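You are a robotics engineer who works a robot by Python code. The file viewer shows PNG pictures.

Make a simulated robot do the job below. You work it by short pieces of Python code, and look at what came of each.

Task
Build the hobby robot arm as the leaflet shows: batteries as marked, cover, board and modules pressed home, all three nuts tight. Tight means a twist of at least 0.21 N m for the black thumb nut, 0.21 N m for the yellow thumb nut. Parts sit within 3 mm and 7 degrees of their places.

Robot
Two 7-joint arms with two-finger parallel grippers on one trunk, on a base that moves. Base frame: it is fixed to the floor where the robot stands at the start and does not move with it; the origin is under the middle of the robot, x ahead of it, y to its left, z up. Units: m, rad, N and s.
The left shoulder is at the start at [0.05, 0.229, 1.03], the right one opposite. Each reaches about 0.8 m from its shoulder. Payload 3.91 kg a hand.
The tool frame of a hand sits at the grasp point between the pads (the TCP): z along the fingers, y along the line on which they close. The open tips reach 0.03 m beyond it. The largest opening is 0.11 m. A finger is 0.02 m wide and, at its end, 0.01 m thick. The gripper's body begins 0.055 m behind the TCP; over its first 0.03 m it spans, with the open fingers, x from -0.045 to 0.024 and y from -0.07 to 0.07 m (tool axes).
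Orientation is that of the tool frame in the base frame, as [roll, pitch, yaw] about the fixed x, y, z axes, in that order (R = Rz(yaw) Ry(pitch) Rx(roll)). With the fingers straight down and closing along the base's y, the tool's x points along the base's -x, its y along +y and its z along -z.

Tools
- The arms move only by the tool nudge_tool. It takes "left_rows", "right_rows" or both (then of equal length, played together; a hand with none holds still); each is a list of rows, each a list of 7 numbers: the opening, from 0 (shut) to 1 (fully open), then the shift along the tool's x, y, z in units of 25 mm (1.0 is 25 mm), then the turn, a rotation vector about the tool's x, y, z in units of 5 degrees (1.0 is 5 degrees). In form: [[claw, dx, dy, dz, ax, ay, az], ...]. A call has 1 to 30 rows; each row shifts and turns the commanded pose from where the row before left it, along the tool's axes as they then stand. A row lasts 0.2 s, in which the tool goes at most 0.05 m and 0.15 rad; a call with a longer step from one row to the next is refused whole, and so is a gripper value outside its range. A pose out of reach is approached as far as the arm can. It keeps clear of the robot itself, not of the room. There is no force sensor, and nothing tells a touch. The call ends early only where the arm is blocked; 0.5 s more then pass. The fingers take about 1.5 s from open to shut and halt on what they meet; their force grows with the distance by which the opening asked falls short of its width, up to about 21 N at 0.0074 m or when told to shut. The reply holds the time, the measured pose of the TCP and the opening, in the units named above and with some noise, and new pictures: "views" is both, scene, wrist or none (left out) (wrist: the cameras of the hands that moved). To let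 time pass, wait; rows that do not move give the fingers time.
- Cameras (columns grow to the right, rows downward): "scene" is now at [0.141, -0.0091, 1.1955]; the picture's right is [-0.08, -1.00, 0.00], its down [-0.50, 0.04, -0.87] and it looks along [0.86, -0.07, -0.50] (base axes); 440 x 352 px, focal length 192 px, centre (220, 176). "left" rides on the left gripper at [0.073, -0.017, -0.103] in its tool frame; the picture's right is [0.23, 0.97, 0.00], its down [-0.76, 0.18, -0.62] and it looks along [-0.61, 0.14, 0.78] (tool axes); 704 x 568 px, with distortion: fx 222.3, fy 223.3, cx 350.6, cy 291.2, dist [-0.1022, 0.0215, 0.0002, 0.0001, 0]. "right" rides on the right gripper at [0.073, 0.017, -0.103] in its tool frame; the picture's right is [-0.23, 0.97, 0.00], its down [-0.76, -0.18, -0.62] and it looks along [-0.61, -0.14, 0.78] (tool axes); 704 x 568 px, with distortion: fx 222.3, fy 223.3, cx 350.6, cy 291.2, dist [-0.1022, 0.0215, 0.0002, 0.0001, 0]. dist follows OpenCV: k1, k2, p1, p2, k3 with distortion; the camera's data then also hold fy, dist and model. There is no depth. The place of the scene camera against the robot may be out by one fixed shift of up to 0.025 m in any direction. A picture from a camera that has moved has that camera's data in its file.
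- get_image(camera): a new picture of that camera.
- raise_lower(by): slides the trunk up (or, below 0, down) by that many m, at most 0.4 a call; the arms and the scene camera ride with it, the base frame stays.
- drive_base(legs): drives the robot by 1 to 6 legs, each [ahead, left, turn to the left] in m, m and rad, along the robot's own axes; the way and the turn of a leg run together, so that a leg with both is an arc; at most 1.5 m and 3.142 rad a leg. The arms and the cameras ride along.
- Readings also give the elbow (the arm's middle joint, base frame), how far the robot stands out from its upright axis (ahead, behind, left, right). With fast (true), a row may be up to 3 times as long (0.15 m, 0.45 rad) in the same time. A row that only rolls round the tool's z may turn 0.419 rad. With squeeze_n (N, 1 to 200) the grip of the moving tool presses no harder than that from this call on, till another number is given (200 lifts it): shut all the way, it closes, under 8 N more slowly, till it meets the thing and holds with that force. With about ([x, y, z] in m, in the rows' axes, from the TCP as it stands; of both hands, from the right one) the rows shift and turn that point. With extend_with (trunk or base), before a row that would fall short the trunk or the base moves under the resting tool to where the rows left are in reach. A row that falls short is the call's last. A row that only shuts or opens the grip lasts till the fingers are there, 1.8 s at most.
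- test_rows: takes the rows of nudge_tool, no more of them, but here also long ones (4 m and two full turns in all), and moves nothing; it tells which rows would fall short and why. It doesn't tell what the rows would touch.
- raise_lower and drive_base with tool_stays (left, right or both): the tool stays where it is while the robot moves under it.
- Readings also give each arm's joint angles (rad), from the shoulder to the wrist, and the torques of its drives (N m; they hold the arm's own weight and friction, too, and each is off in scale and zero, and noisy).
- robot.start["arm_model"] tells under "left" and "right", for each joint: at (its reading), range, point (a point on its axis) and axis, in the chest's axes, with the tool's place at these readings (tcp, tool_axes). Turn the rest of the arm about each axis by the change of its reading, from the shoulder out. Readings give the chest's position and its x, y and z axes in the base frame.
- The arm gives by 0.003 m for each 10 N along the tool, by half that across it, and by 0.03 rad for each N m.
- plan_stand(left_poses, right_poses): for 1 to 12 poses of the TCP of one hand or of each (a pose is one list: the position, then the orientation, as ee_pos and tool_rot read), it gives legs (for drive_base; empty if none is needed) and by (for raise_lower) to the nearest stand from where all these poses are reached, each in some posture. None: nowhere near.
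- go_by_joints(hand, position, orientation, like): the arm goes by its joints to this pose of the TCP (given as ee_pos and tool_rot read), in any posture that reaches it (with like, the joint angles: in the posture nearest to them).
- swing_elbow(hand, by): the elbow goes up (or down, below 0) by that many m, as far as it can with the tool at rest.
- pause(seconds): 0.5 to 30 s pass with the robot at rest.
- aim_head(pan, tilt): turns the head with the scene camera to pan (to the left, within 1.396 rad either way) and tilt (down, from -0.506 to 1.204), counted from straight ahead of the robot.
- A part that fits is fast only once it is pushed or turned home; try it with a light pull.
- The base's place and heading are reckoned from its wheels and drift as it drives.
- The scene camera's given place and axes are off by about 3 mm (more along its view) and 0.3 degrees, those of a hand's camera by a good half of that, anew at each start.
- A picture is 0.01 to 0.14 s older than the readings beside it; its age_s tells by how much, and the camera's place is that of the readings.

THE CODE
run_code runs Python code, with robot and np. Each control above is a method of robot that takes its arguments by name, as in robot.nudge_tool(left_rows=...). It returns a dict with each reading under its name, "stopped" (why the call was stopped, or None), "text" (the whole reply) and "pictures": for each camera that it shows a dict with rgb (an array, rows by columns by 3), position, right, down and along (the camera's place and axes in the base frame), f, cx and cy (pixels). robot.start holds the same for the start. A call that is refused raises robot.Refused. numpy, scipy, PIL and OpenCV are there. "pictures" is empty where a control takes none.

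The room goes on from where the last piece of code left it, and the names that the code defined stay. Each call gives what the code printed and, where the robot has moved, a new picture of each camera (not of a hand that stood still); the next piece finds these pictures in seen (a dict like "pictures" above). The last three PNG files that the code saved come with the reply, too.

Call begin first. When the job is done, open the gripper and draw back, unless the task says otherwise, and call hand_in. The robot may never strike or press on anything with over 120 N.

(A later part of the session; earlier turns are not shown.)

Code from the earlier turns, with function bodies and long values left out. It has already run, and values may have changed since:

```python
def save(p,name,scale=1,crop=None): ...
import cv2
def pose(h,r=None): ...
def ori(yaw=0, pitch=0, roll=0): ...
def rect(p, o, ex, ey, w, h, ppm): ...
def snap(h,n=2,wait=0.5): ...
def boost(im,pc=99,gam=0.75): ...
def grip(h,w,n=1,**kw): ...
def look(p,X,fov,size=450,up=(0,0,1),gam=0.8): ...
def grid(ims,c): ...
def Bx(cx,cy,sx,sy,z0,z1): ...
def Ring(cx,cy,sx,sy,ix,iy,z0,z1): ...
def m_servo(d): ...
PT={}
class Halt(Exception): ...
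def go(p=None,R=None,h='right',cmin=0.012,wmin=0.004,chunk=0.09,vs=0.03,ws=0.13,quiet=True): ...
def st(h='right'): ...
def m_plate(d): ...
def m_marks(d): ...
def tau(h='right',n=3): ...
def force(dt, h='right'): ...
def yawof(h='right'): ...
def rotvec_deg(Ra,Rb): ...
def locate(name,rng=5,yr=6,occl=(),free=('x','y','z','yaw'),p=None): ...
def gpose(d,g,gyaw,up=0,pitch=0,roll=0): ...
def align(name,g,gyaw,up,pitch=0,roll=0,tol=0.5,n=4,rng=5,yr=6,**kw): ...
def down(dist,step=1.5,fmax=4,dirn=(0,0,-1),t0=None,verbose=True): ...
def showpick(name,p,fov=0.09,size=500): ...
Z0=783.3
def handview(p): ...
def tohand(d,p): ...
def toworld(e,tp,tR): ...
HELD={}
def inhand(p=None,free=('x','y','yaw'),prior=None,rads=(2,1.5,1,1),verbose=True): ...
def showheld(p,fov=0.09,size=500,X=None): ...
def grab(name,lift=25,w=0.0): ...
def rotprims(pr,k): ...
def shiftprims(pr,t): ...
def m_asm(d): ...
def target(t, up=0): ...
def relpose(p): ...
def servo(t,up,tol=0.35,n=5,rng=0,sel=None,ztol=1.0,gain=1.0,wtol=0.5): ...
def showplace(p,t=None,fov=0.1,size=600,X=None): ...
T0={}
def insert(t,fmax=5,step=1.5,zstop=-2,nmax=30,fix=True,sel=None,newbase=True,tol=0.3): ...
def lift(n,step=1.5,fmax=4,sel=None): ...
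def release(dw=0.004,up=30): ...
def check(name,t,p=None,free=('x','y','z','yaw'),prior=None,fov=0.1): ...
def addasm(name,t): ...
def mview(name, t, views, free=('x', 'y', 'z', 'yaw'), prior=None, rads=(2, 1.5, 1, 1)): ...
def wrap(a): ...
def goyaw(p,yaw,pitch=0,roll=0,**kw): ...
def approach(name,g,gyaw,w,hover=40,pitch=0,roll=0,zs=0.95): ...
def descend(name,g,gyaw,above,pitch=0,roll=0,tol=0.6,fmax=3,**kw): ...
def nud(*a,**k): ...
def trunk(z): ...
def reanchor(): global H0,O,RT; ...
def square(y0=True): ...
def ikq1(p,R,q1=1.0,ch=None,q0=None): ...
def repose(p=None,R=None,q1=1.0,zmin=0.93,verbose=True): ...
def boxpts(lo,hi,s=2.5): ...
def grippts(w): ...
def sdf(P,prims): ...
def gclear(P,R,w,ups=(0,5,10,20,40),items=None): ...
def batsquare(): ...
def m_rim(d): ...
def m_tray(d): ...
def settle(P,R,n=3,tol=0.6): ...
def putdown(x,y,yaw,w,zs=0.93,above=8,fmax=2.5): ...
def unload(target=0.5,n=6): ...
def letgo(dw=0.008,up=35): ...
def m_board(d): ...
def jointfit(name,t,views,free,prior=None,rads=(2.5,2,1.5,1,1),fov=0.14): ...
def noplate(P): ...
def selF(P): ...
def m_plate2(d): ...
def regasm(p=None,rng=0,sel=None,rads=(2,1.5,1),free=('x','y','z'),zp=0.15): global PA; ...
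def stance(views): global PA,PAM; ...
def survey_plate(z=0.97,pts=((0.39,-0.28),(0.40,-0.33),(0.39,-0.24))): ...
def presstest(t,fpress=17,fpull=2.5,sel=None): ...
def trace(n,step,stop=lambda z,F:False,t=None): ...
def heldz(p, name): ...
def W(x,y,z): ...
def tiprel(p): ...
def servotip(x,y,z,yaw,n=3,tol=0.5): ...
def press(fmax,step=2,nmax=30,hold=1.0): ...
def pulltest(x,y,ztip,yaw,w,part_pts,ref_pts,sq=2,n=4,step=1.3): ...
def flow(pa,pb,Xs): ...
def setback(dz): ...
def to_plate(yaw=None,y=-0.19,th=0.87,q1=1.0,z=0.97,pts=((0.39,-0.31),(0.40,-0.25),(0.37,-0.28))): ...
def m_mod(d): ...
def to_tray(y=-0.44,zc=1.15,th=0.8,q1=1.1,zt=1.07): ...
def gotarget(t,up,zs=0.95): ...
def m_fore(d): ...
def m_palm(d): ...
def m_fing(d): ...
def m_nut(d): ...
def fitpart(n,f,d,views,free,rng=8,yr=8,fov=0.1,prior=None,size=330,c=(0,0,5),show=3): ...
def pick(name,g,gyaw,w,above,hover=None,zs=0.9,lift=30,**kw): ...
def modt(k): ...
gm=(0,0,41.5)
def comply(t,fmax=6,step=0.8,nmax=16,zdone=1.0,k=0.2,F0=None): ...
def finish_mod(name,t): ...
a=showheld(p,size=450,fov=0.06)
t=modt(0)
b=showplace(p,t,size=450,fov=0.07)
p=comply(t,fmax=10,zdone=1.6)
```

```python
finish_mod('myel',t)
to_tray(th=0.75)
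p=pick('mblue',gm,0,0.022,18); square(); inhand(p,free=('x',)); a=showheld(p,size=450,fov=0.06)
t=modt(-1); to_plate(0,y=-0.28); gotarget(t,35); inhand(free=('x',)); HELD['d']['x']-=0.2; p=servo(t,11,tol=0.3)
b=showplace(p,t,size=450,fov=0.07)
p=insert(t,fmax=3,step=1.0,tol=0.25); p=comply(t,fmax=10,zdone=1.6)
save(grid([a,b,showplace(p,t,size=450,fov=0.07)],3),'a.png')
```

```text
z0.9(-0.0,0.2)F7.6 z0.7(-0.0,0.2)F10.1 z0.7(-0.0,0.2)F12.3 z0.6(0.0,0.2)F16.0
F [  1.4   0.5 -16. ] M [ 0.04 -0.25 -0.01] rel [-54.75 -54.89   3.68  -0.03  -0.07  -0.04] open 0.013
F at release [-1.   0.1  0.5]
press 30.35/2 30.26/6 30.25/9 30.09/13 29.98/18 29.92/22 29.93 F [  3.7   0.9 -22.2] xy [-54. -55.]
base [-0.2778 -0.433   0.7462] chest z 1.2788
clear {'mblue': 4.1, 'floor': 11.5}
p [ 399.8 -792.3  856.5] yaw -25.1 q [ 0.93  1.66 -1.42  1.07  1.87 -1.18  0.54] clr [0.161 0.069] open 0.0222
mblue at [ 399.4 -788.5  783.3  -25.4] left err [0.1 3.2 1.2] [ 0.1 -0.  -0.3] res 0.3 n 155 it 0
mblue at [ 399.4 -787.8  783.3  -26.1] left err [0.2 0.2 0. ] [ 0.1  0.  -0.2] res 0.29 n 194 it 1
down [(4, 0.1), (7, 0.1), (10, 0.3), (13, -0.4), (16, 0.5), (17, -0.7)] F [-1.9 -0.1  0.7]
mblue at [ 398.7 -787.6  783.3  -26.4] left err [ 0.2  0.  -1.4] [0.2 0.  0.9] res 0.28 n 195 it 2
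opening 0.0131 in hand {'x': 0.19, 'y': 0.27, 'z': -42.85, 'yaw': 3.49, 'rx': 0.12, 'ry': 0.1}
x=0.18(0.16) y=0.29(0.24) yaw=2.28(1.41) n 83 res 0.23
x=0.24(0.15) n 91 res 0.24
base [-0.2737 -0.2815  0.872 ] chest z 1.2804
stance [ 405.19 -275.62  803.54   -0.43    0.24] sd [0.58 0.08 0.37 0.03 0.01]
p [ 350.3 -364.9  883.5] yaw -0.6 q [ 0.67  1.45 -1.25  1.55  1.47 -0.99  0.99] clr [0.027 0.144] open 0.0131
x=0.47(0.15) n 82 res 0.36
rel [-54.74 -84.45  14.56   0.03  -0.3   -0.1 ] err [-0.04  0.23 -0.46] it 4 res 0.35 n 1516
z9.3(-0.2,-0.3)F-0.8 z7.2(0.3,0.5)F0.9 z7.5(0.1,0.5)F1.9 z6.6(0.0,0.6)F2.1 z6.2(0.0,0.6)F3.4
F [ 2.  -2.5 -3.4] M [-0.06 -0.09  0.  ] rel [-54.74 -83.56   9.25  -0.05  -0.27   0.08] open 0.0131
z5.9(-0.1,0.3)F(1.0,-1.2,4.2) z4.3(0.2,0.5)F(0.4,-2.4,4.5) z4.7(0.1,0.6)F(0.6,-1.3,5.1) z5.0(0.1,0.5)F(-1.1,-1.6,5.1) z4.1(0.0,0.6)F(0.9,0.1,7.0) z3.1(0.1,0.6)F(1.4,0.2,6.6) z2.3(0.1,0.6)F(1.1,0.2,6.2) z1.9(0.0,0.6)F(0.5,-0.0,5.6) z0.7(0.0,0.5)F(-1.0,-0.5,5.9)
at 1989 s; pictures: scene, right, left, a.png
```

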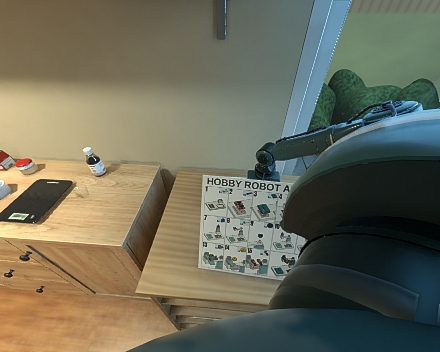

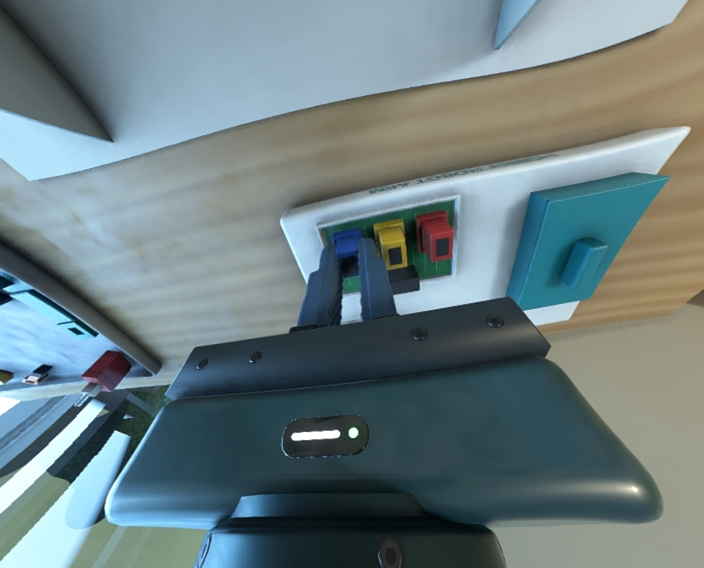

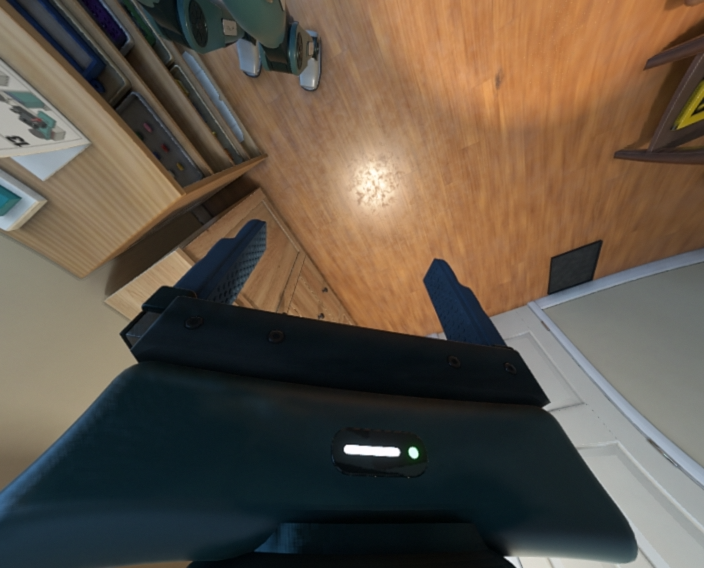

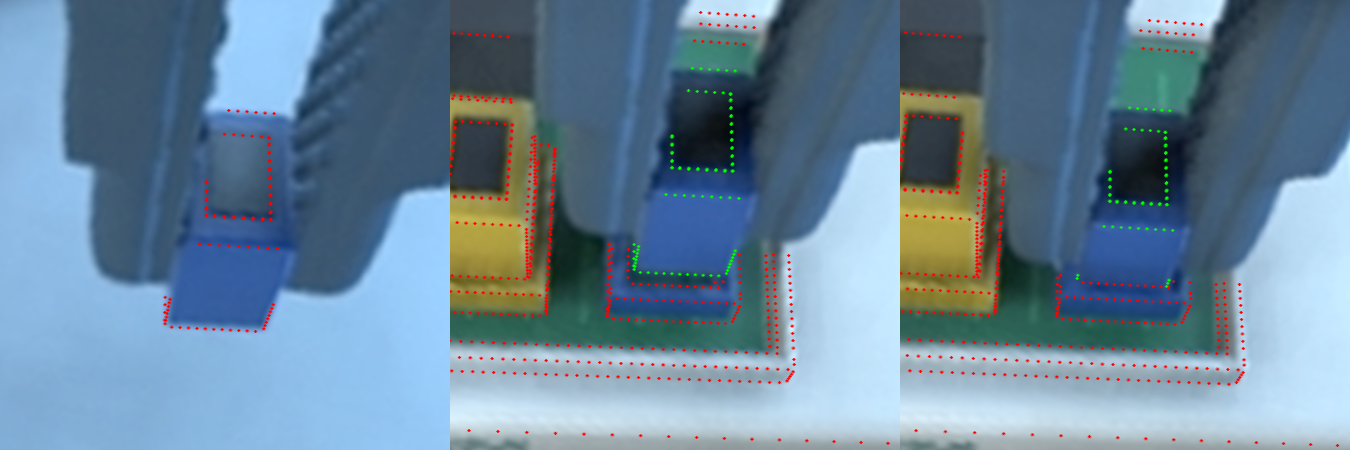

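```python
finish_mod('mblue',t)
grip('right',0.09); go(W(-20,-55,85)); p=regasm(); a=showplace(p,modt(0),size=600,fov=0.13)
go([0.39,-0.33,0.98],ori(0,0)); go([0.40,-0.30,1.0],ori(-10,30)); W1=snap('right')
go([0.40,-0.50,1.0],ori(10,30)); W2=snap('right')
def wallview(p,x): return boost(rect(p,np.array([x,-0.25,1.05]),np.array([0,-1.,0]),np.array([0,0,-1.]),0.4,0.4,1500))
save(grid([a,wallview(W1,0.54),wallview(W2,0.54)],3),'a.png'); print(W1['position'],W2['position'])
```

```text
z0.6(-0.0,0.5)F7.0 z0.5(0.0,0.5)F9.3 z0.1(-0.4,0.6)F13.9 z0.4(-0.2,0.5)F16.1
F [  1.   -0.7 -16.1] M [ 0.05 -0.08  0.01] rel [-54.97 -83.69   3.54  -0.19  -0.45  -0.09] open 0.0131
F at release [-3.6 -0.3 -0.6]
press 30.08/-0 30.02/4 29.98/8 29.89/12 29.80/14 29.73/20 29.68/23 29.68 F [  4.3   2.4 -22.5] xy [-54.6 -84.3]
Traceback (most recent call last):
  File "code96", line 4, in <module>
    go([0.39,-0.33,0.98],ori(0,0)); go([0.40,-0.30,1.0],ori(-10,30)); W1=snap('right')
                                    ~~^^^^^^^^^^^^^^^^^^^^^^^^^^^^^^
  File "code36", line 12, in go
    if cl[0]<cmin or cl[1]<wmin or em>0.004: raise Halt(f'predicted clear {cl} margin {mg:.2f} ikerr {em:.4f} q {np.round(q,2)}')
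                                             ^^^^^^^^^^^^^^^^^^^^^^^^^^^^^^^^^^^^^^^^^^^^^^^^^^^^^^^^^^^^^^^^^^^^^^^^^^^^^^^^^^^^
Halt: predicted clear [0.0111 0.1054] margin 0.69 ikerr 0.0000 q [ 0.81  1.44 -1.12  1.83  0.86 -1.27  1.59]
at 2022 s; pictures: scene, right
```

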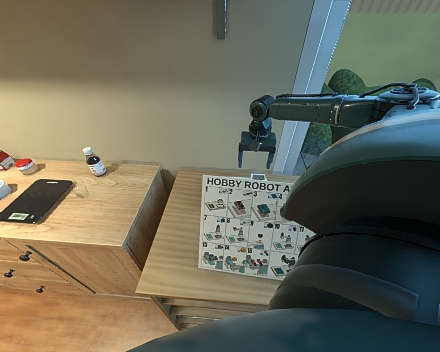

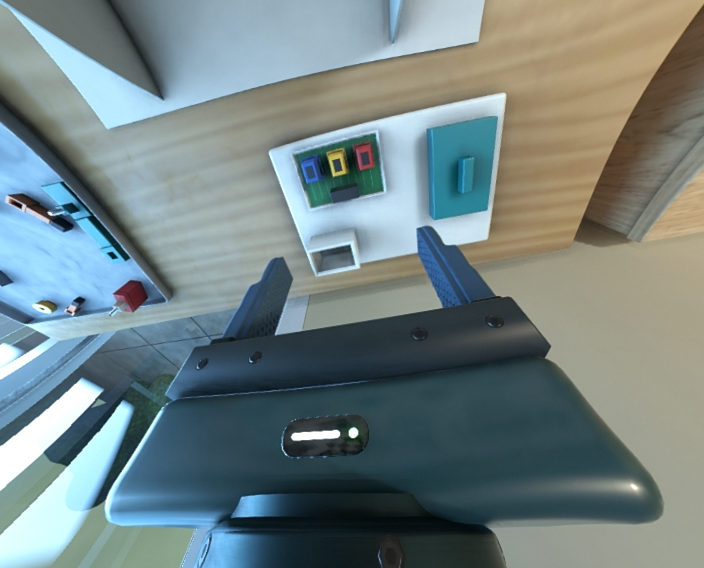

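```python
go([0.41,-0.25,1.03],ori(-60,0)); W1=snap('right')
go([0.42,-0.45,1.03],ori(0,8)); W2=snap('right')
go([0.41,-0.58,1.03],ori(50,0)); W3=snap('right')
def wallview(p,x): 
    im=boost(rect(p,np.array([x,-0.30,0.9]),np.array([0,-1.,0]),np.array([0,0,-1.]),0.3,0.3,1500))
    for y in range(300,600,50): cv2.putText(im,str(-y),(int((y-300)*1.5),20),0,0.45,(255,0,0)); cv2.line(im,(int((y-300)*1.5),0),(int((y-300)*1.5),8),(255,0,0))
    return im
save(grid([wallview(p,0.54) for p in(W1,W2,W3)],3),'b.png'); save(a,'a.png'); print(W1['position'],W2['position'],W3['position'])
```

```text
[ 0.3861 -0.1767  1.1322] [ 0.3339 -0.4315  1.1221] [ 0.3514 -0.6266  1.1351]
at 2031 s; pictures: scene, right, b.png, a.png
```

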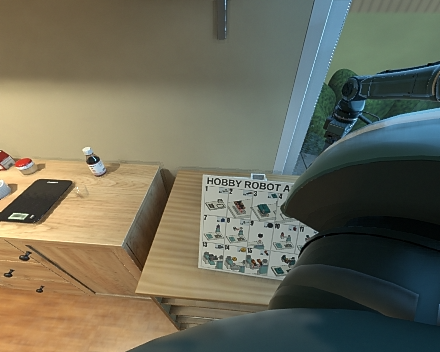

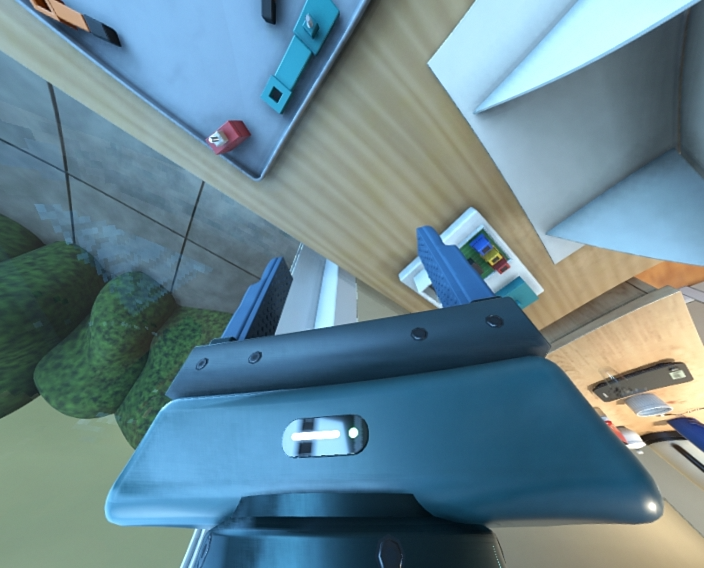

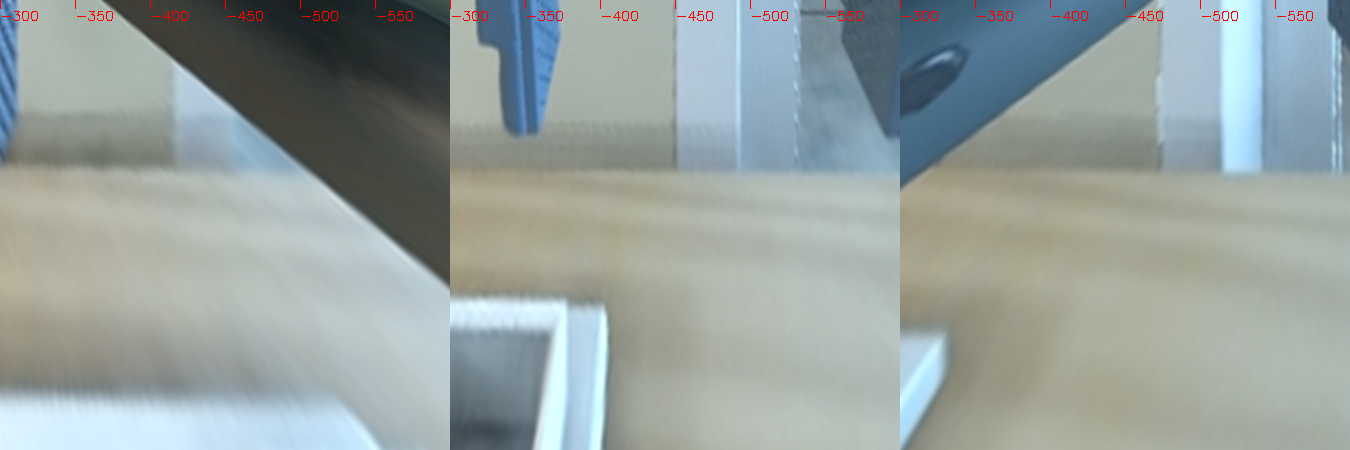

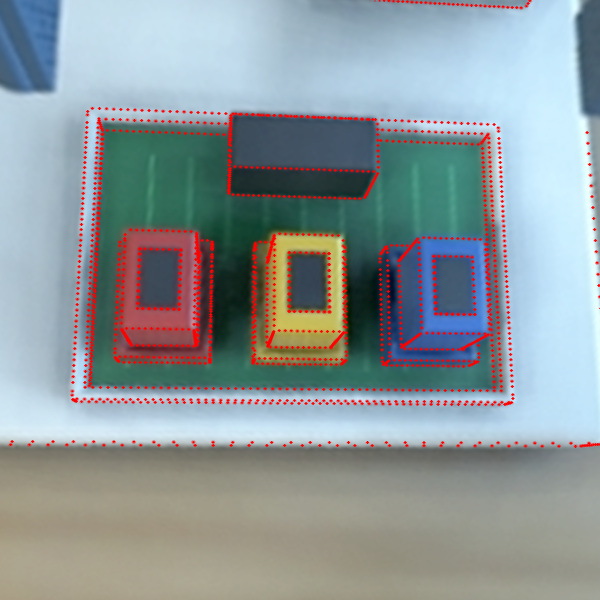

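```python
WALL=0.56
grip('right',0.1); to_tray(th=0.45)
V=[]
for P,y in(([0.13,-0.90,0.97],0),([0.10,-0.92,0.96],-80),([0.11,-0.90,0.97],-150),([0.08,-0.92,0.97],80)):
    try: goyaw(P,y); V.append(snap('right')); st()
    except Halt as e: print(e)
def m_col(d): return Ring(0,0,d['a'],d['b'],d['ia'],d['ib'],d['h']-d['dp'],d['h'])+[Bx(0,0,d['a'],d['b'],0,d['h']-d['dp'])]
d=dict(PT['col']); d.update(h=90,a=29,b=49,ia=21,ib=41,dp=28,z=Z0)
ims=fitpart('col',m_col,d,V,['yaw','a','b','h','ia','ib','dp'],fov=0.13,c=(0,0,50),size=400)
d=dict(PT['sblue']); d.update(z=Z0,h=41.2,st=13)
ims+=fitpart('sblue',m_servo,d,V,['yaw','a','b','h','s','sh','st'],fov=0.09,c=(0,0,35),size=400)
save(grid(ims,3),'a.png')
```

```text
base [-0.2755 -0.4397  0.4348] chest z 1.2787
p [ 129.2 -901.5  970. ] yaw 0.3 q [ 0.96  2.24 -1.31  1.92  1.84 -1.23  0.12] clr [0.237 0.384] open 0.0999
p [ 101.6 -918.7  960.1] yaw -80.3 q [ 0.85  2.33 -1.38  1.95  1.92 -1.07  1.42] clr [0.225 0.382] open 0.0999
p [ 107.7 -900.8  970. ] yaw -150.0 q [ 0.61  2.37 -1.27  1.99  2.07 -0.95  2.61] clr [0.249 0.339] open 0.0999
p [  81.9 -920.9  969.9] yaw 79.8 q [ 1.16  2.37 -1.46  2.    1.77 -1.3  -1.34] clr [0.284 0.402] open 0.0999
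col: x=69.20(0.42) y=-906.10(0.41) yaw=-59.83(0.10) a=28.37(0.15) b=48.99(0.22) h=95.84(0.66) ia=20.01(0.13) ib=39.98(0.21) dp=25.48(0.55) n 1945 res 0.14
sblue: x=90.76(0.41) y=-991.72(0.44) yaw=-76.59(0.24) a=19.68(0.18) b=39.39(0.16) h=41.22(0.41) s=11.94(0.14) sh=13.25(0.45) st=14.48(0.79) n 1263 res 0.17
at 2057 s; pictures: scene, right, left, a.png
```

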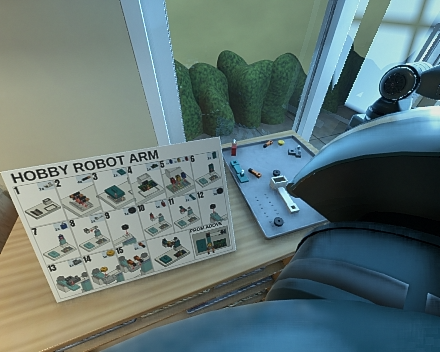

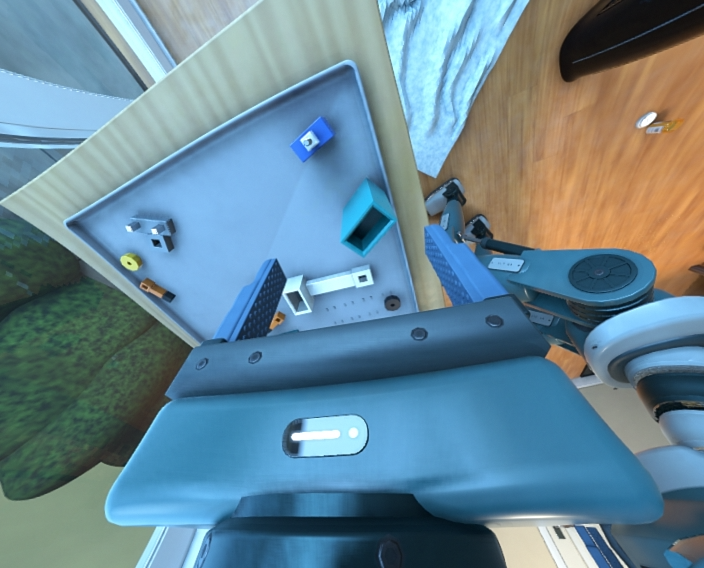

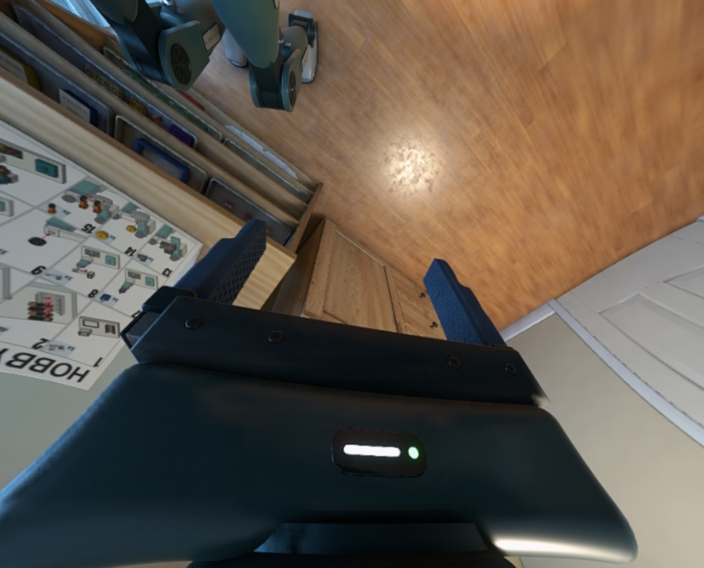

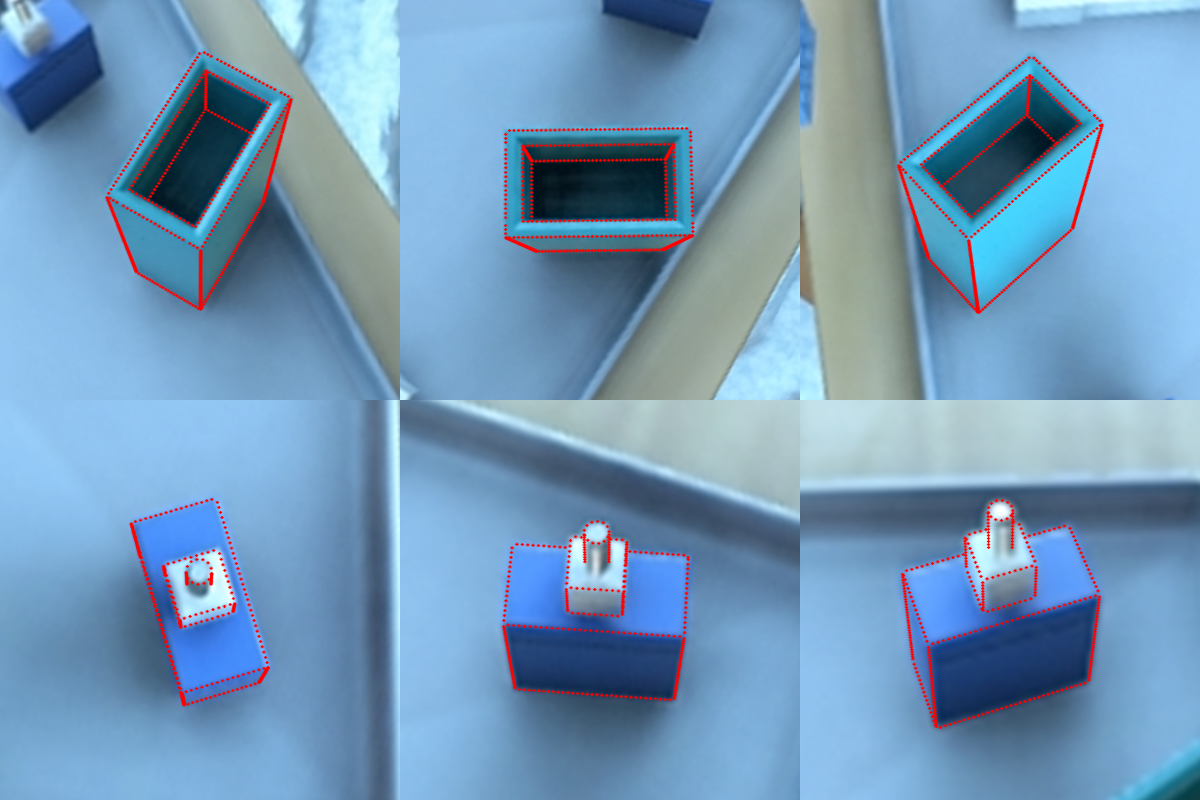

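```python
goyaw([0.08,-0.91,0.97],-20)
p=pick('col',(0,0,98),0,0.062,33,hover=45,zs=0.96,lift=30); inhand(p,free=('x','y','z','yaw','rx','ry')); square(); inhand(p,free=('x','ry'),prior=dict(ry=.5)); a=showheld(p,size=500,fov=0.13,X=np.array([0,0,-.045]))
P0=pose('right')[0]; go([P0[0],P0[1],1.0])
t=(44.9,-84.8,0,0); to_plate(0,y=-0.28,z=1.0); gotarget(t,70,zs=1.0); inhand(free=('x','ry'),prior=dict(ry=.5)); p=servo(t,47,tol=0.35)
save(grid([a,showplace(p,(45,-85,50),size=500,fov=0.13)],2),'a.png')
```

```text
clear {'col': 6.5, 'floor': 68.0}
p [  70.2 -905.6  927.8] yaw -59.8 q [ 0.92  2.37 -1.52  2.06  1.82 -0.99  1.11] clr [0.235 0.407] open 0.0618
col at [  69.1 -907.5  783.3  -59.4] left err [-0.2 -1.6 -1.4] [-0.3 -0.   0.2] res 0.16 n 459 it 0
col at [  69.5 -906.7  783.3  -59.4] left err [ 0.7 -0.3  0.3] [-0.1  0.5 -0.2] res 0.19 n 469 it 3
down [(4, -0.7), (7, -0.2), (10, -0.2), (13, 0.2), (16, -0.9), (19, -0.8), (22, -0.6), (25, 0.8), (28, -0.4), (31, 0.0), (32, 0.9)] F [-0.4  0.1 -0.9]
col at [  68.7 -906.4  783.1  -59.3] left err [ 0.2 -0.3 -0.1] [ 0.2 -0.1 -0.1] res 0.26 n 454 it 2
opening 0.0486 in hand {'x': 0.17, 'y': -0.05, 'z': -98.14, 'yaw': 0.2, 'rx': 0.19, 'ry': 0.11}
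x=0.27(0.07) y=-0.06(0.06) yaw=0.15(0.24) n 424 res 0.25
x=0.81(0.15) y=-0.27(0.15) z=-98.79(0.24) yaw=-0.34(0.26) rx=0.06(0.12) ry=-0.06(0.12) n 428 res 0.15
x=0.64(0.15) ry=0.00(0.11) n 419 res 0.35
base [-0.2771 -0.2827  0.8673] chest z 1.2799
stance [ 406.33 -283.71  803.1    -0.7     0.25] sd [0.16 0.37 0.52 0.04 0.01]
p [ 449.6 -366.5  973. ] yaw -0.9 q [ 0.83  1.33 -1.02  1.14  1.49 -1.35  0.66] clr [0.113 0.063] open 0.0486
x=0.79(0.14) ry=-0.03(0.11) n 392 res 0.28
rel [ 44.92 -83.9   46.91  -0.31   0.11   0.02] err [-0.03 -0.9   0.09] it 4 res 0.36 n 2474
at 2113 s; pictures: scene, right, left, a.png
```

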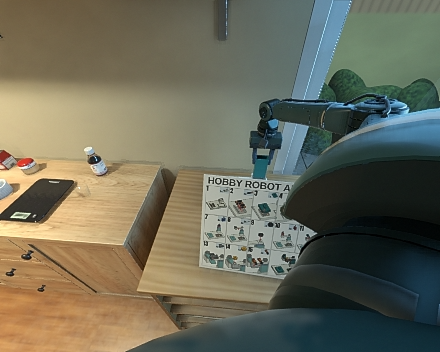

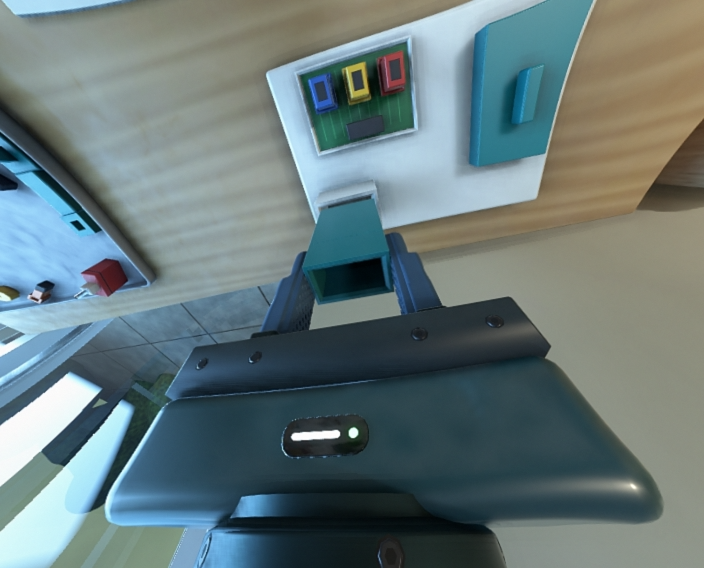

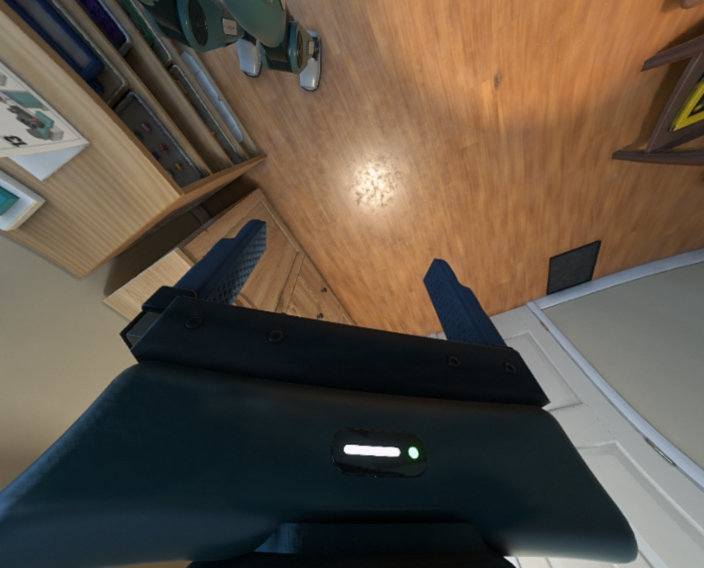

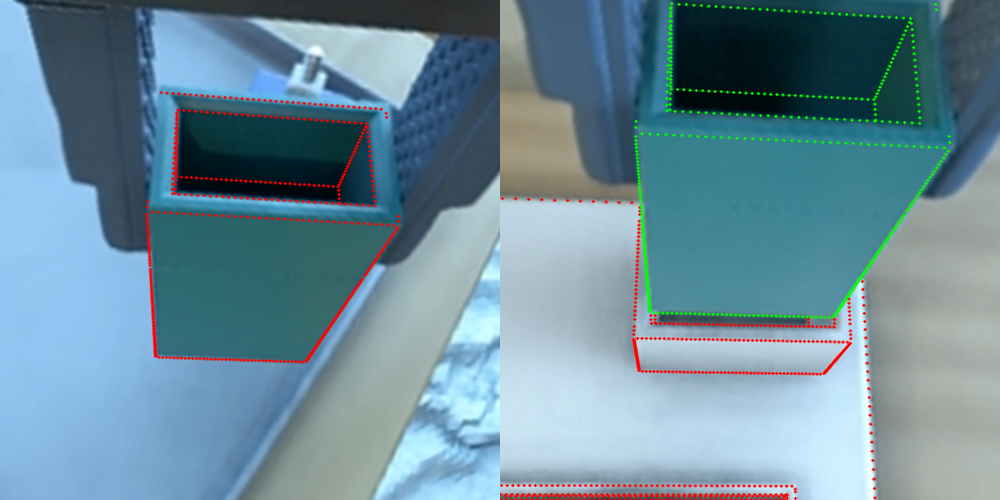

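```python
p=servo(t,45.5,tol=0.3,gain=0.6,n=6)
p=insert(t,fmax=3.5,step=1.2,zstop=36)
if relpose(p)[2]<37.5:
    p=insert(t,fmax=6,step=3,newbase=False,zstop=4)
    if relpose(p)[2]<5: p=comply(t,fmax=6,step=1.2,zdone=1.5)
save(showplace(p,(45,-85,50),size=500,fov=0.13),'a.png')
```

```text
rel [ 45.03 -85.07  45.72  -0.29   0.1    0.03] err [-0.12  0.27 -0.22] it 2 res 0.36 n 2502
z43.3(0.2,-0.4)F-0.6 z42.1(0.1,0.7)F-0.6 z40.6(-0.8,-0.5)F-0.3 z39.5(0.2,-0.4)F-0.4 z38.6(0.2,0.6)F-0.1 z38.4(0.3,-0.2)F0.0 z38.3(0.3,-0.1)F3.4 z38.2(0.3,-0.1)F4.1
F [ 0.4 -0.5 -4.1] M [-0.06  0.05 -0.06] rel [ 45.23 -84.93  38.16  -0.19  -0.02  -0.43] open 0.0486
at 2129 s; pictures: scene, right, a.png
```

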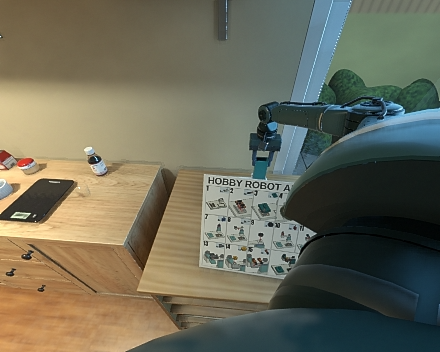

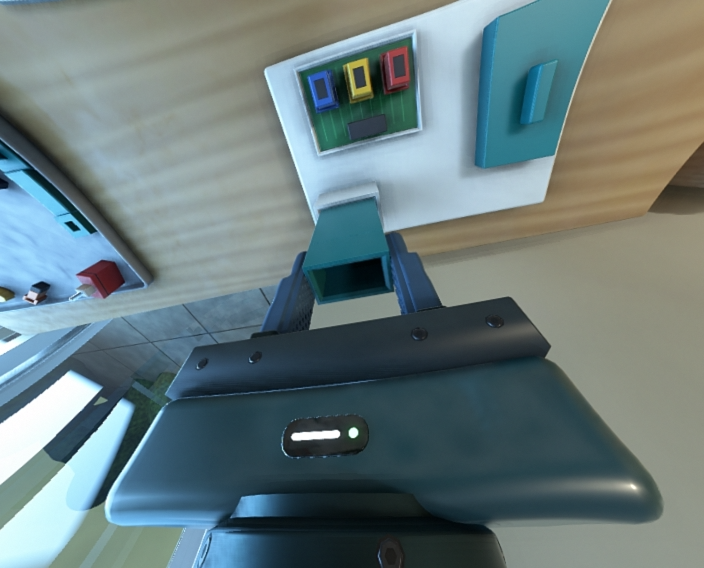

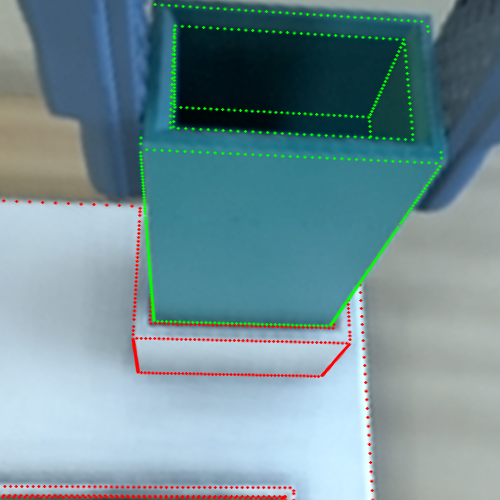

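```python
p=snap('right',n=4); v=look(p,W(30,-85,42),0.075,(1100,500),up=(1,0,0),gam=1.0); save(v,'a.png')
e=dict(HELD['d']); inhand(p,free=('x','y','z','ry','rx','yaw'),prior=dict(ry=2)); HELD['d']=e
```

```text
x=-0.48(0.16) y=0.95(0.20) z=-99.08(0.26) ry=1.08(0.13) rx=0.96(0.15) yaw=0.13(0.28) n 406 res 0.23
at 2130 s; pictures: scene, a.png
```

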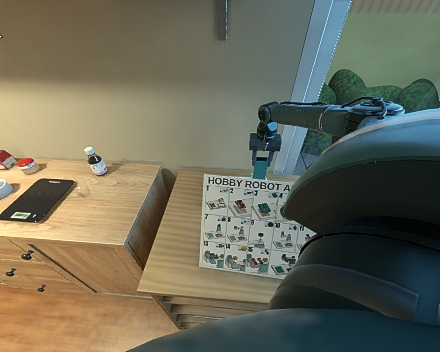

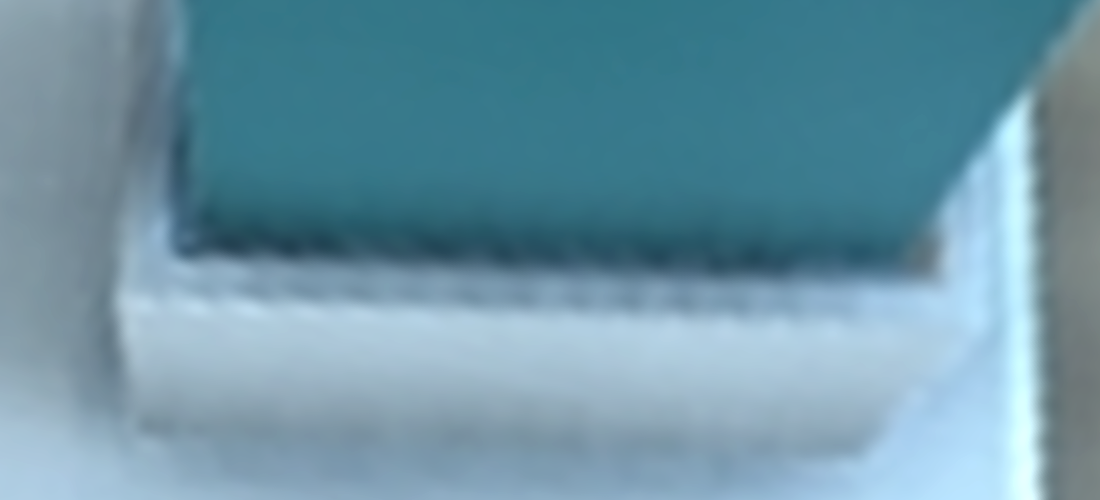

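```python
p=comply(t,fmax=10,step=0.8,nmax=10,zdone=1.5)
e=dict(HELD['d']); inhand(p,free=('x','y','z','ry','rx','yaw'),prior=dict(ry=2)); HELD['d']=e
```

```text
z38.0(0.4,-0.1)F(1.2,0.1,3.8) z33.9(0.4,0.0)F(-0.9,-2.4,1.2) z33.4(0.4,0.1)F(0.3,-0.5,1.8) z33.0(0.4,-0.0)F(-0.4,-0.2,1.3) z31.9(0.3,0.0)F(-0.5,-2.5,1.1) z31.1(0.3,-0.1)F(0.8,-0.3,2.0) z30.3(0.5,-0.0)F(-0.2,-0.3,1.6) z29.2(0.4,0.0)F(-0.5,-0.1,1.3) z28.6(0.4,-0.1)F(-0.5,-0.0,1.4) z28.0(0.4,-0.3)F(-0.1,2.3,1.6)
x=-0.33(0.16) y=0.50(0.22) z=-99.15(0.26) ry=0.98(0.13) rx=0.65(0.16) yaw=0.08(0.28) n 397 res 0.24
at 2149 s; pictures: scene, right
```

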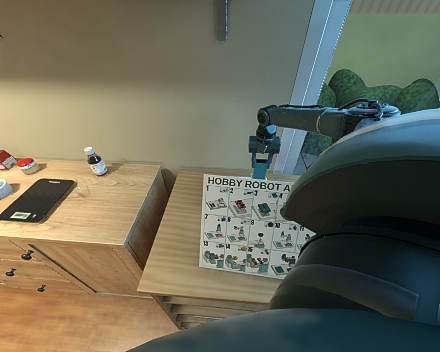

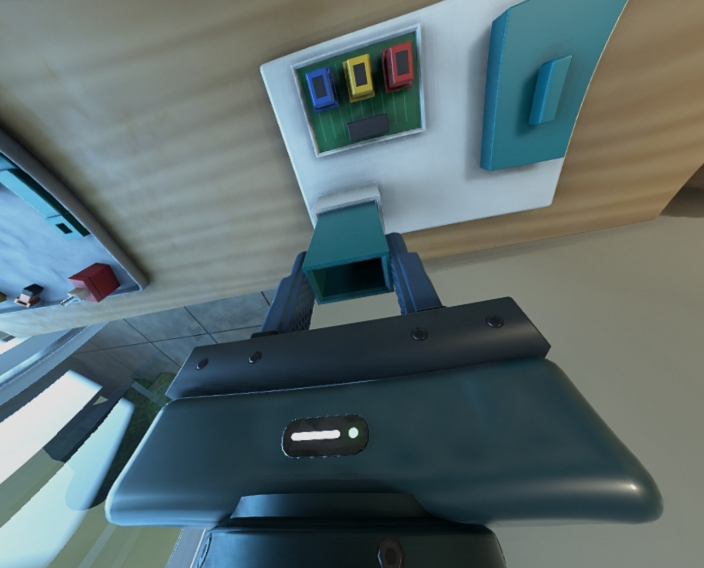

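```python
p=comply(t,fmax=8,step=2.5,nmax=16,zdone=3,k=0.15)
if relpose(p)[2]<3.5:
    p=insert(t,fmax=18,newbase=False,fix=False,nmax=9); nud((0,0,4)); letgo(dw=0.012,up=40)
    grip('right',0.09); V=[snap('right')]
    for P,y in(([0.43,-0.36,0.97],-70),([0.43,-0.37,0.97],70),([0.42,-0.33,0.97],0)):
        goyaw(P,y); V.append(snap('right'))
    d,ims=jointfit('col',t,V,['px','py','pz','a','b','ia','ib','dp'],prior=dict(a=.3,b=.3),fov=0.15)
    save(grid(ims[:3],3),'a.png')
```

```text
z25.0(0.3,-0.0)F(-0.8,0.1,1.1) z21.9(0.4,-0.1)F(-0.1,0.2,0.9) z20.4(0.4,-0.0)F(-0.6,-0.0,1.0) z17.6(0.4,-0.2)F(-0.3,-0.0,1.1) z14.8(0.3,-0.1)F(-0.4,-0.1,1.1) z12.3(0.4,-0.1)F(-0.3,0.1,1.6) z10.2(0.4,-0.0)F(-0.3,-0.0,1.6) z8.3(0.3,-0.2)F(-0.2,2.6,1.9) z5.7(0.3,-0.2)F(-1.3,0.4,1.2) z3.1(0.3,-0.1)F(2.9,0.7,2.3) z0.9(0.3,-0.2)F(0.5,0.2,1.5) z-0.2(0.4,-0.2)F(-0.5,-0.0,4.8)
z-0.3(0.3,-0.2)F7.6 z-0.3(0.3,-0.2)F9.4 z-0.4(0.4,-0.1)F13.3 z-0.4(0.4,-0.1)F15.1 z-0.4(0.5,-0.1)F18.2
F [ -0.7   0.6 -18.2] M [ 0.08 -0.26 -0.17] rel [ 45.35 -84.87  -0.42  -0.14  -0.17  -0.15] open 0.0486
F at release [-1.2 -0.2  0.1]
x=405.83(0.40) y=-280.09(0.40) z=804.24(0.41) yaw=-0.62(0.02) px=44.82(0.07) py=-84.65(0.06) pz=0.31(0.17) a=28.52(0.11) b=48.53(0.11) ia=19.91(0.12) ib=39.71(0.15) dp=25.91(0.46) n 10778 res 0.29
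at 2200 s; pictures: scene, right, a.png
```

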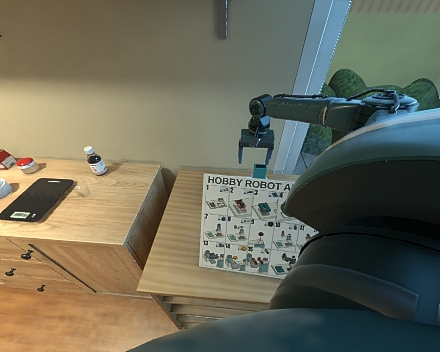

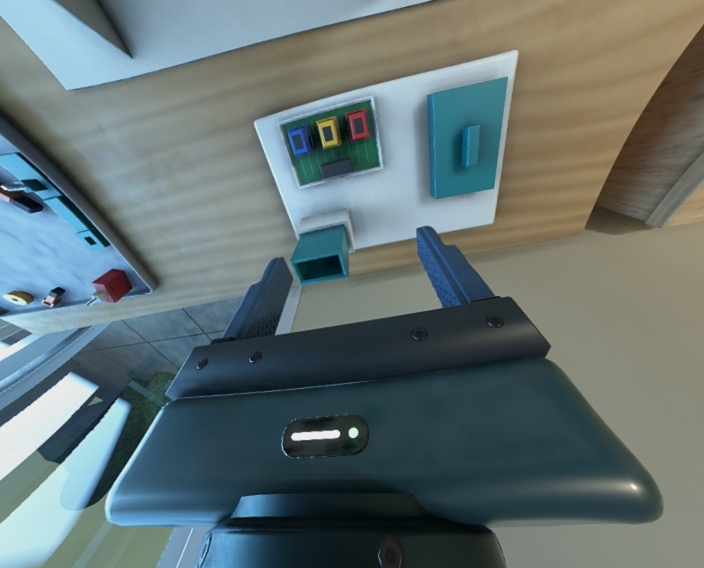

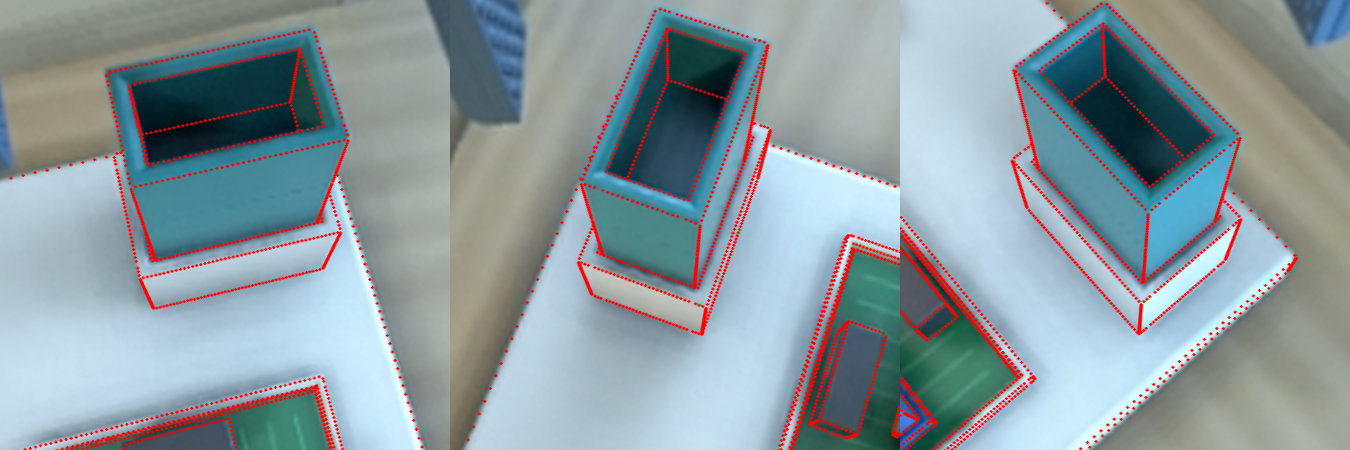

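```python
PT['col'].update({k:d[k] for k in('a','b','ia','ib','dp')}); TC=(d['px'],d['py'],d['pz']); addasm('col',TC+(0,))
go([0.40,-0.33,1.0],ori(0)); grip('right',0.054); to_tray(th=0.5)
PT['sblue'].update(x=94,y=-990)
p=pick('sblue',(0,0,59),0,0.052,43,hover=55,zs=0.95,lift=30); inhand(p,free=('x','y','z','yaw','rx','ry')); square(); inhand(p,free=('x',)); a=showheld(p,size=500,fov=0.09,X=np.array([0,0,-.025]))
P0=pose('right')[0]; go([P0[0],P0[1],0.98])
t=(TC[0],TC[1],TC[2]+PT['col']['h']-PT['col']['dp'],0); to_plate(0,y=-0.28,z=1.0); gotarget(t,55,zs=1.0); inhand(free=('x',)); p=servo(t,30,tol=0.3,gain=0.7,n=6)
save(grid([a,showplace(p,(45,-85,100),size=500,fov=0.1)],2),'a.png')
```

```text
base [-0.2765 -0.4404  0.4936] chest z 1.2795
clear {'sblue': 6.3, 'floor': 29.0}
p [  93.8 -990.5  896.1] yaw -76.1 q [ 1.07  2.29 -1.72  1.69  1.87 -1.02  1.11] clr [0.274 0.389] open 0.0516
sblue at [  92.6 -990.   783.3  -76.9] left err [-0.7  0.9  1. ] [ 0.2 -0.1 -0.7] res 0.23 n 302 it 0
sblue at [  91.7 -990.2  783.3  -77.1] left err [-0.3 -0.2  0.2] [-0.3  0.1  0.1] res 0.2 n 295 it 1
down [(4, 0.0), (7, 0.3), (10, -0.1), (13, -0.1), (16, -0.4), (19, 0.4), (22, 0.8), (25, 0.6), (28, 0.2), (31, 0.2), (34, 0.6), (37, 0.9), (40, 1.0), (42, 1.5)] F [ 0.4 -0.5 -1.5]
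sblue at [  92.6 -989.8  783.3  -76.9] left err [0.1 0.1 0.4] [ 0.2 -0.1  0.3] res 0.25 n 297 it 1
opening 0.0391 in hand {'x': -0.31, 'y': -0.15, 'z': -58.65, 'yaw': -0.12, 'rx': 0.16, 'ry': 0.18}
x=-0.21(0.09) y=-0.13(0.08) yaw=0.05(0.46) n 223 res 0.25
x=-0.22(0.20) y=-0.34(0.17) z=-58.65(0.42) yaw=-0.10(0.49) rx=-0.37(0.21) ry=0.05(0.26) n 229 res 0.21
x=-0.23(0.09) n 230 res 0.31
base [-0.2729 -0.2838  0.8746] chest z 1.2795
stance [ 407.14 -280.41  803.56   -0.49    0.25] sd [0.38 0.38 0.14 0.03 0.01]
p [ 448.6 -365.2  986.3] yaw -0.8 q [ 0.84  1.36 -1.    1.19  1.5  -1.38  0.68] clr [0.117 0.065] open 0.0391
x=-0.45(0.10) n 209 res 0.33
rel [ 44.9  -84.88 100.    -0.27   0.15  -0.07] err [-0.08  0.24  0.23] it 5 res 0.37 n 2661
at 2264 s; pictures: scene, right, left, a.png
```

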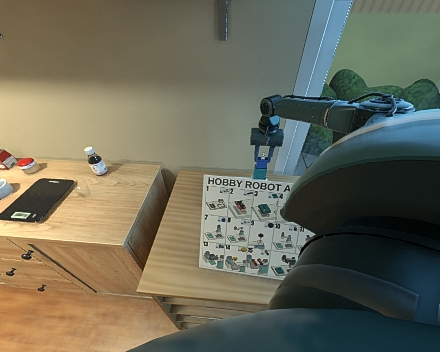

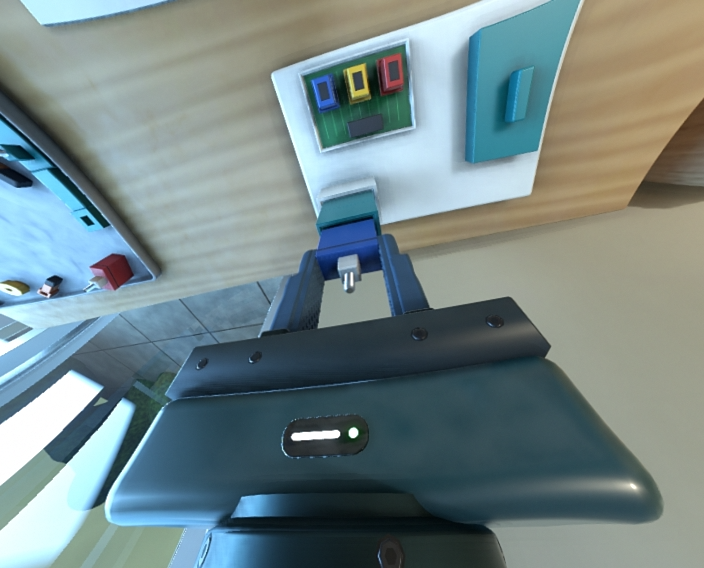

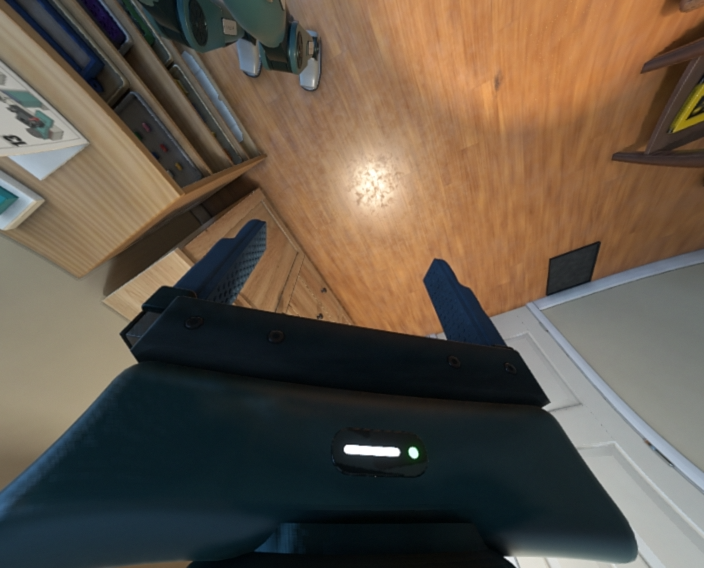

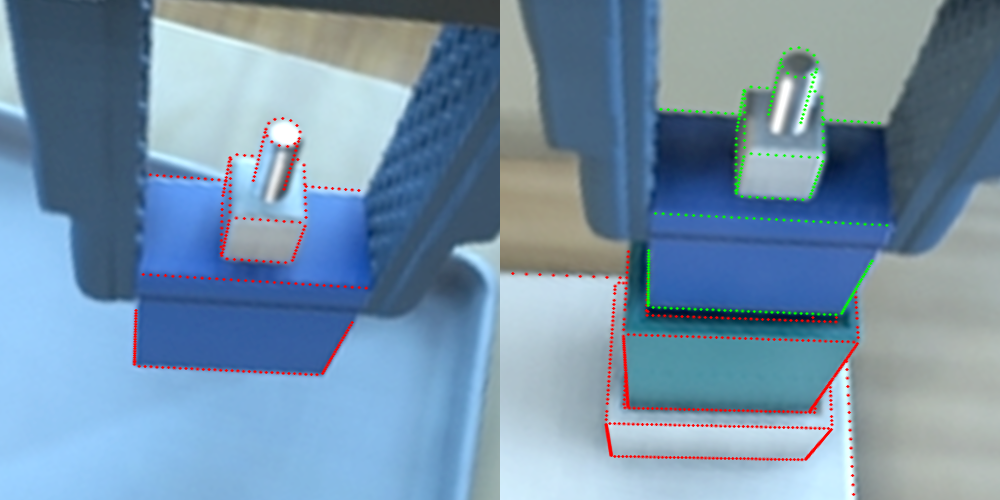

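```python
def wiggle(t,zgo,amp=0.6,fhold=4,fmax=8):
    log=[]; cur=np.zeros(3)
    for a in(amp,2*amp):
        for dx,dy in((1,0),(-1,0),(0,1),(0,-1),(1,1),(-1,-1),(1,-1),(-1,1)):
            F,M=force(tau(n=2)-T0['t']); dz=float(np.clip((-F[2]-fhold)/2.5,-0.8,1.5)); nxt=np.array([dx*a,dy*a,0]); nud(nxt-cur+[0,0,dz]); cur=nxt
            p=regasm(); rp=relpose(p); e=rp[:3]-np.array(t[:3]); log.append(f'z{e[2]:.1f}({e[0]:.1f},{e[1]:.1f})F{-F[2]:.1f}')
            if e[2]<zgo: print('wiggle',' '.join(log)); return True
    nud(-cur); print('wiggle failed',' '.join(log)); return False
def seat(t,depth,zok=2.5,fpress=15,step=2.0):
    p=insert(t,fmax=3.5,step=1.1,zstop=max(depth-6,zok)); z=relpose(p)[2]-t[2]
    if z>max(depth-6,zok):
        p=comply(t,fmax=6,step=0.7,nmax=3,zdone=zok); z2=relpose(p)[2]-t[2]
        if z2>max(z-1.2,zok) and not wiggle(t,z2-1.2): raise Halt('caught at the mouth')
    p=comply(t,fmax=8,step=step,nmax=18,zdone=zok,k=0.15); z=relpose(p)[2]-t[2]
    if z>zok: raise Halt(f'stuck at {z}')
    return insert(t,fmax=fpress,newbase=False,fix=False,nmax=9)
p=seat(t,26); save(showplace(p,(45,-85,100),size=500,fov=0.1),'a.png')
```

```text
z27.9(0.1,-0.3)F-0.8 z26.5(0.2,0.8)F-0.6 z27.1(0.3,-0.6)F-0.6 z25.1(0.2,-0.3)F-0.4 z23.9(-0.3,-0.0)F-0.2 z22.7(-0.3,-0.0)F-0.6 z22.8(-0.2,-0.0)F-0.5 z21.8(-0.2,-0.1)F-0.7 z20.3(-0.2,-0.1)F-0.7 z19.7(-0.1,-0.2)F-0.7
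F [-1.1 -0.4  0.7] M [ 0.06 -0.14  0.01] rel [ 44.68 -84.82  89.91  -0.25   0.1   -0.02] open 0.0391
z17.0(-0.1,0.0)F(-1.1,-0.6,-0.9) z15.5(0.1,-0.0)F(-0.3,-0.3,-0.3) z13.1(0.1,-0.0)F(-0.8,-0.5,-0.6) z11.2(0.1,-0.1)F(-1.1,-0.4,-0.7) z8.9(0.2,-0.0)F(0.6,0.3,0.3) z6.4(0.6,0.1)F(2.7,0.6,-0.2) z4.8(0.5,-0.1)F(1.4,0.1,0.6) z2.7(-0.1,-0.0)F(-0.2,-0.4,0.3) z0.2(-0.0,-0.1)F(-0.0,-0.3,0.0) z-0.3(0.2,-0.2)F(0.3,-0.1,3.3)
z-0.3(0.3,-0.2)F6.0 z-0.4(0.3,-0.1)F7.5 z-0.4(0.3,-0.2)F11.1 z-0.4(0.4,-0.2)F12.9 z-0.5(0.4,-0.1)F14.7 z-0.4(0.3,0.2)F18.0
F [  0.8   0.2 -18. ] M [ 0.11 -0.06 -0.02] rel [ 45.08 -84.49  69.81  -0.41  -0.21  -0.03] open 0.0391
at 2310 s; pictures: scene, right, a.png
```

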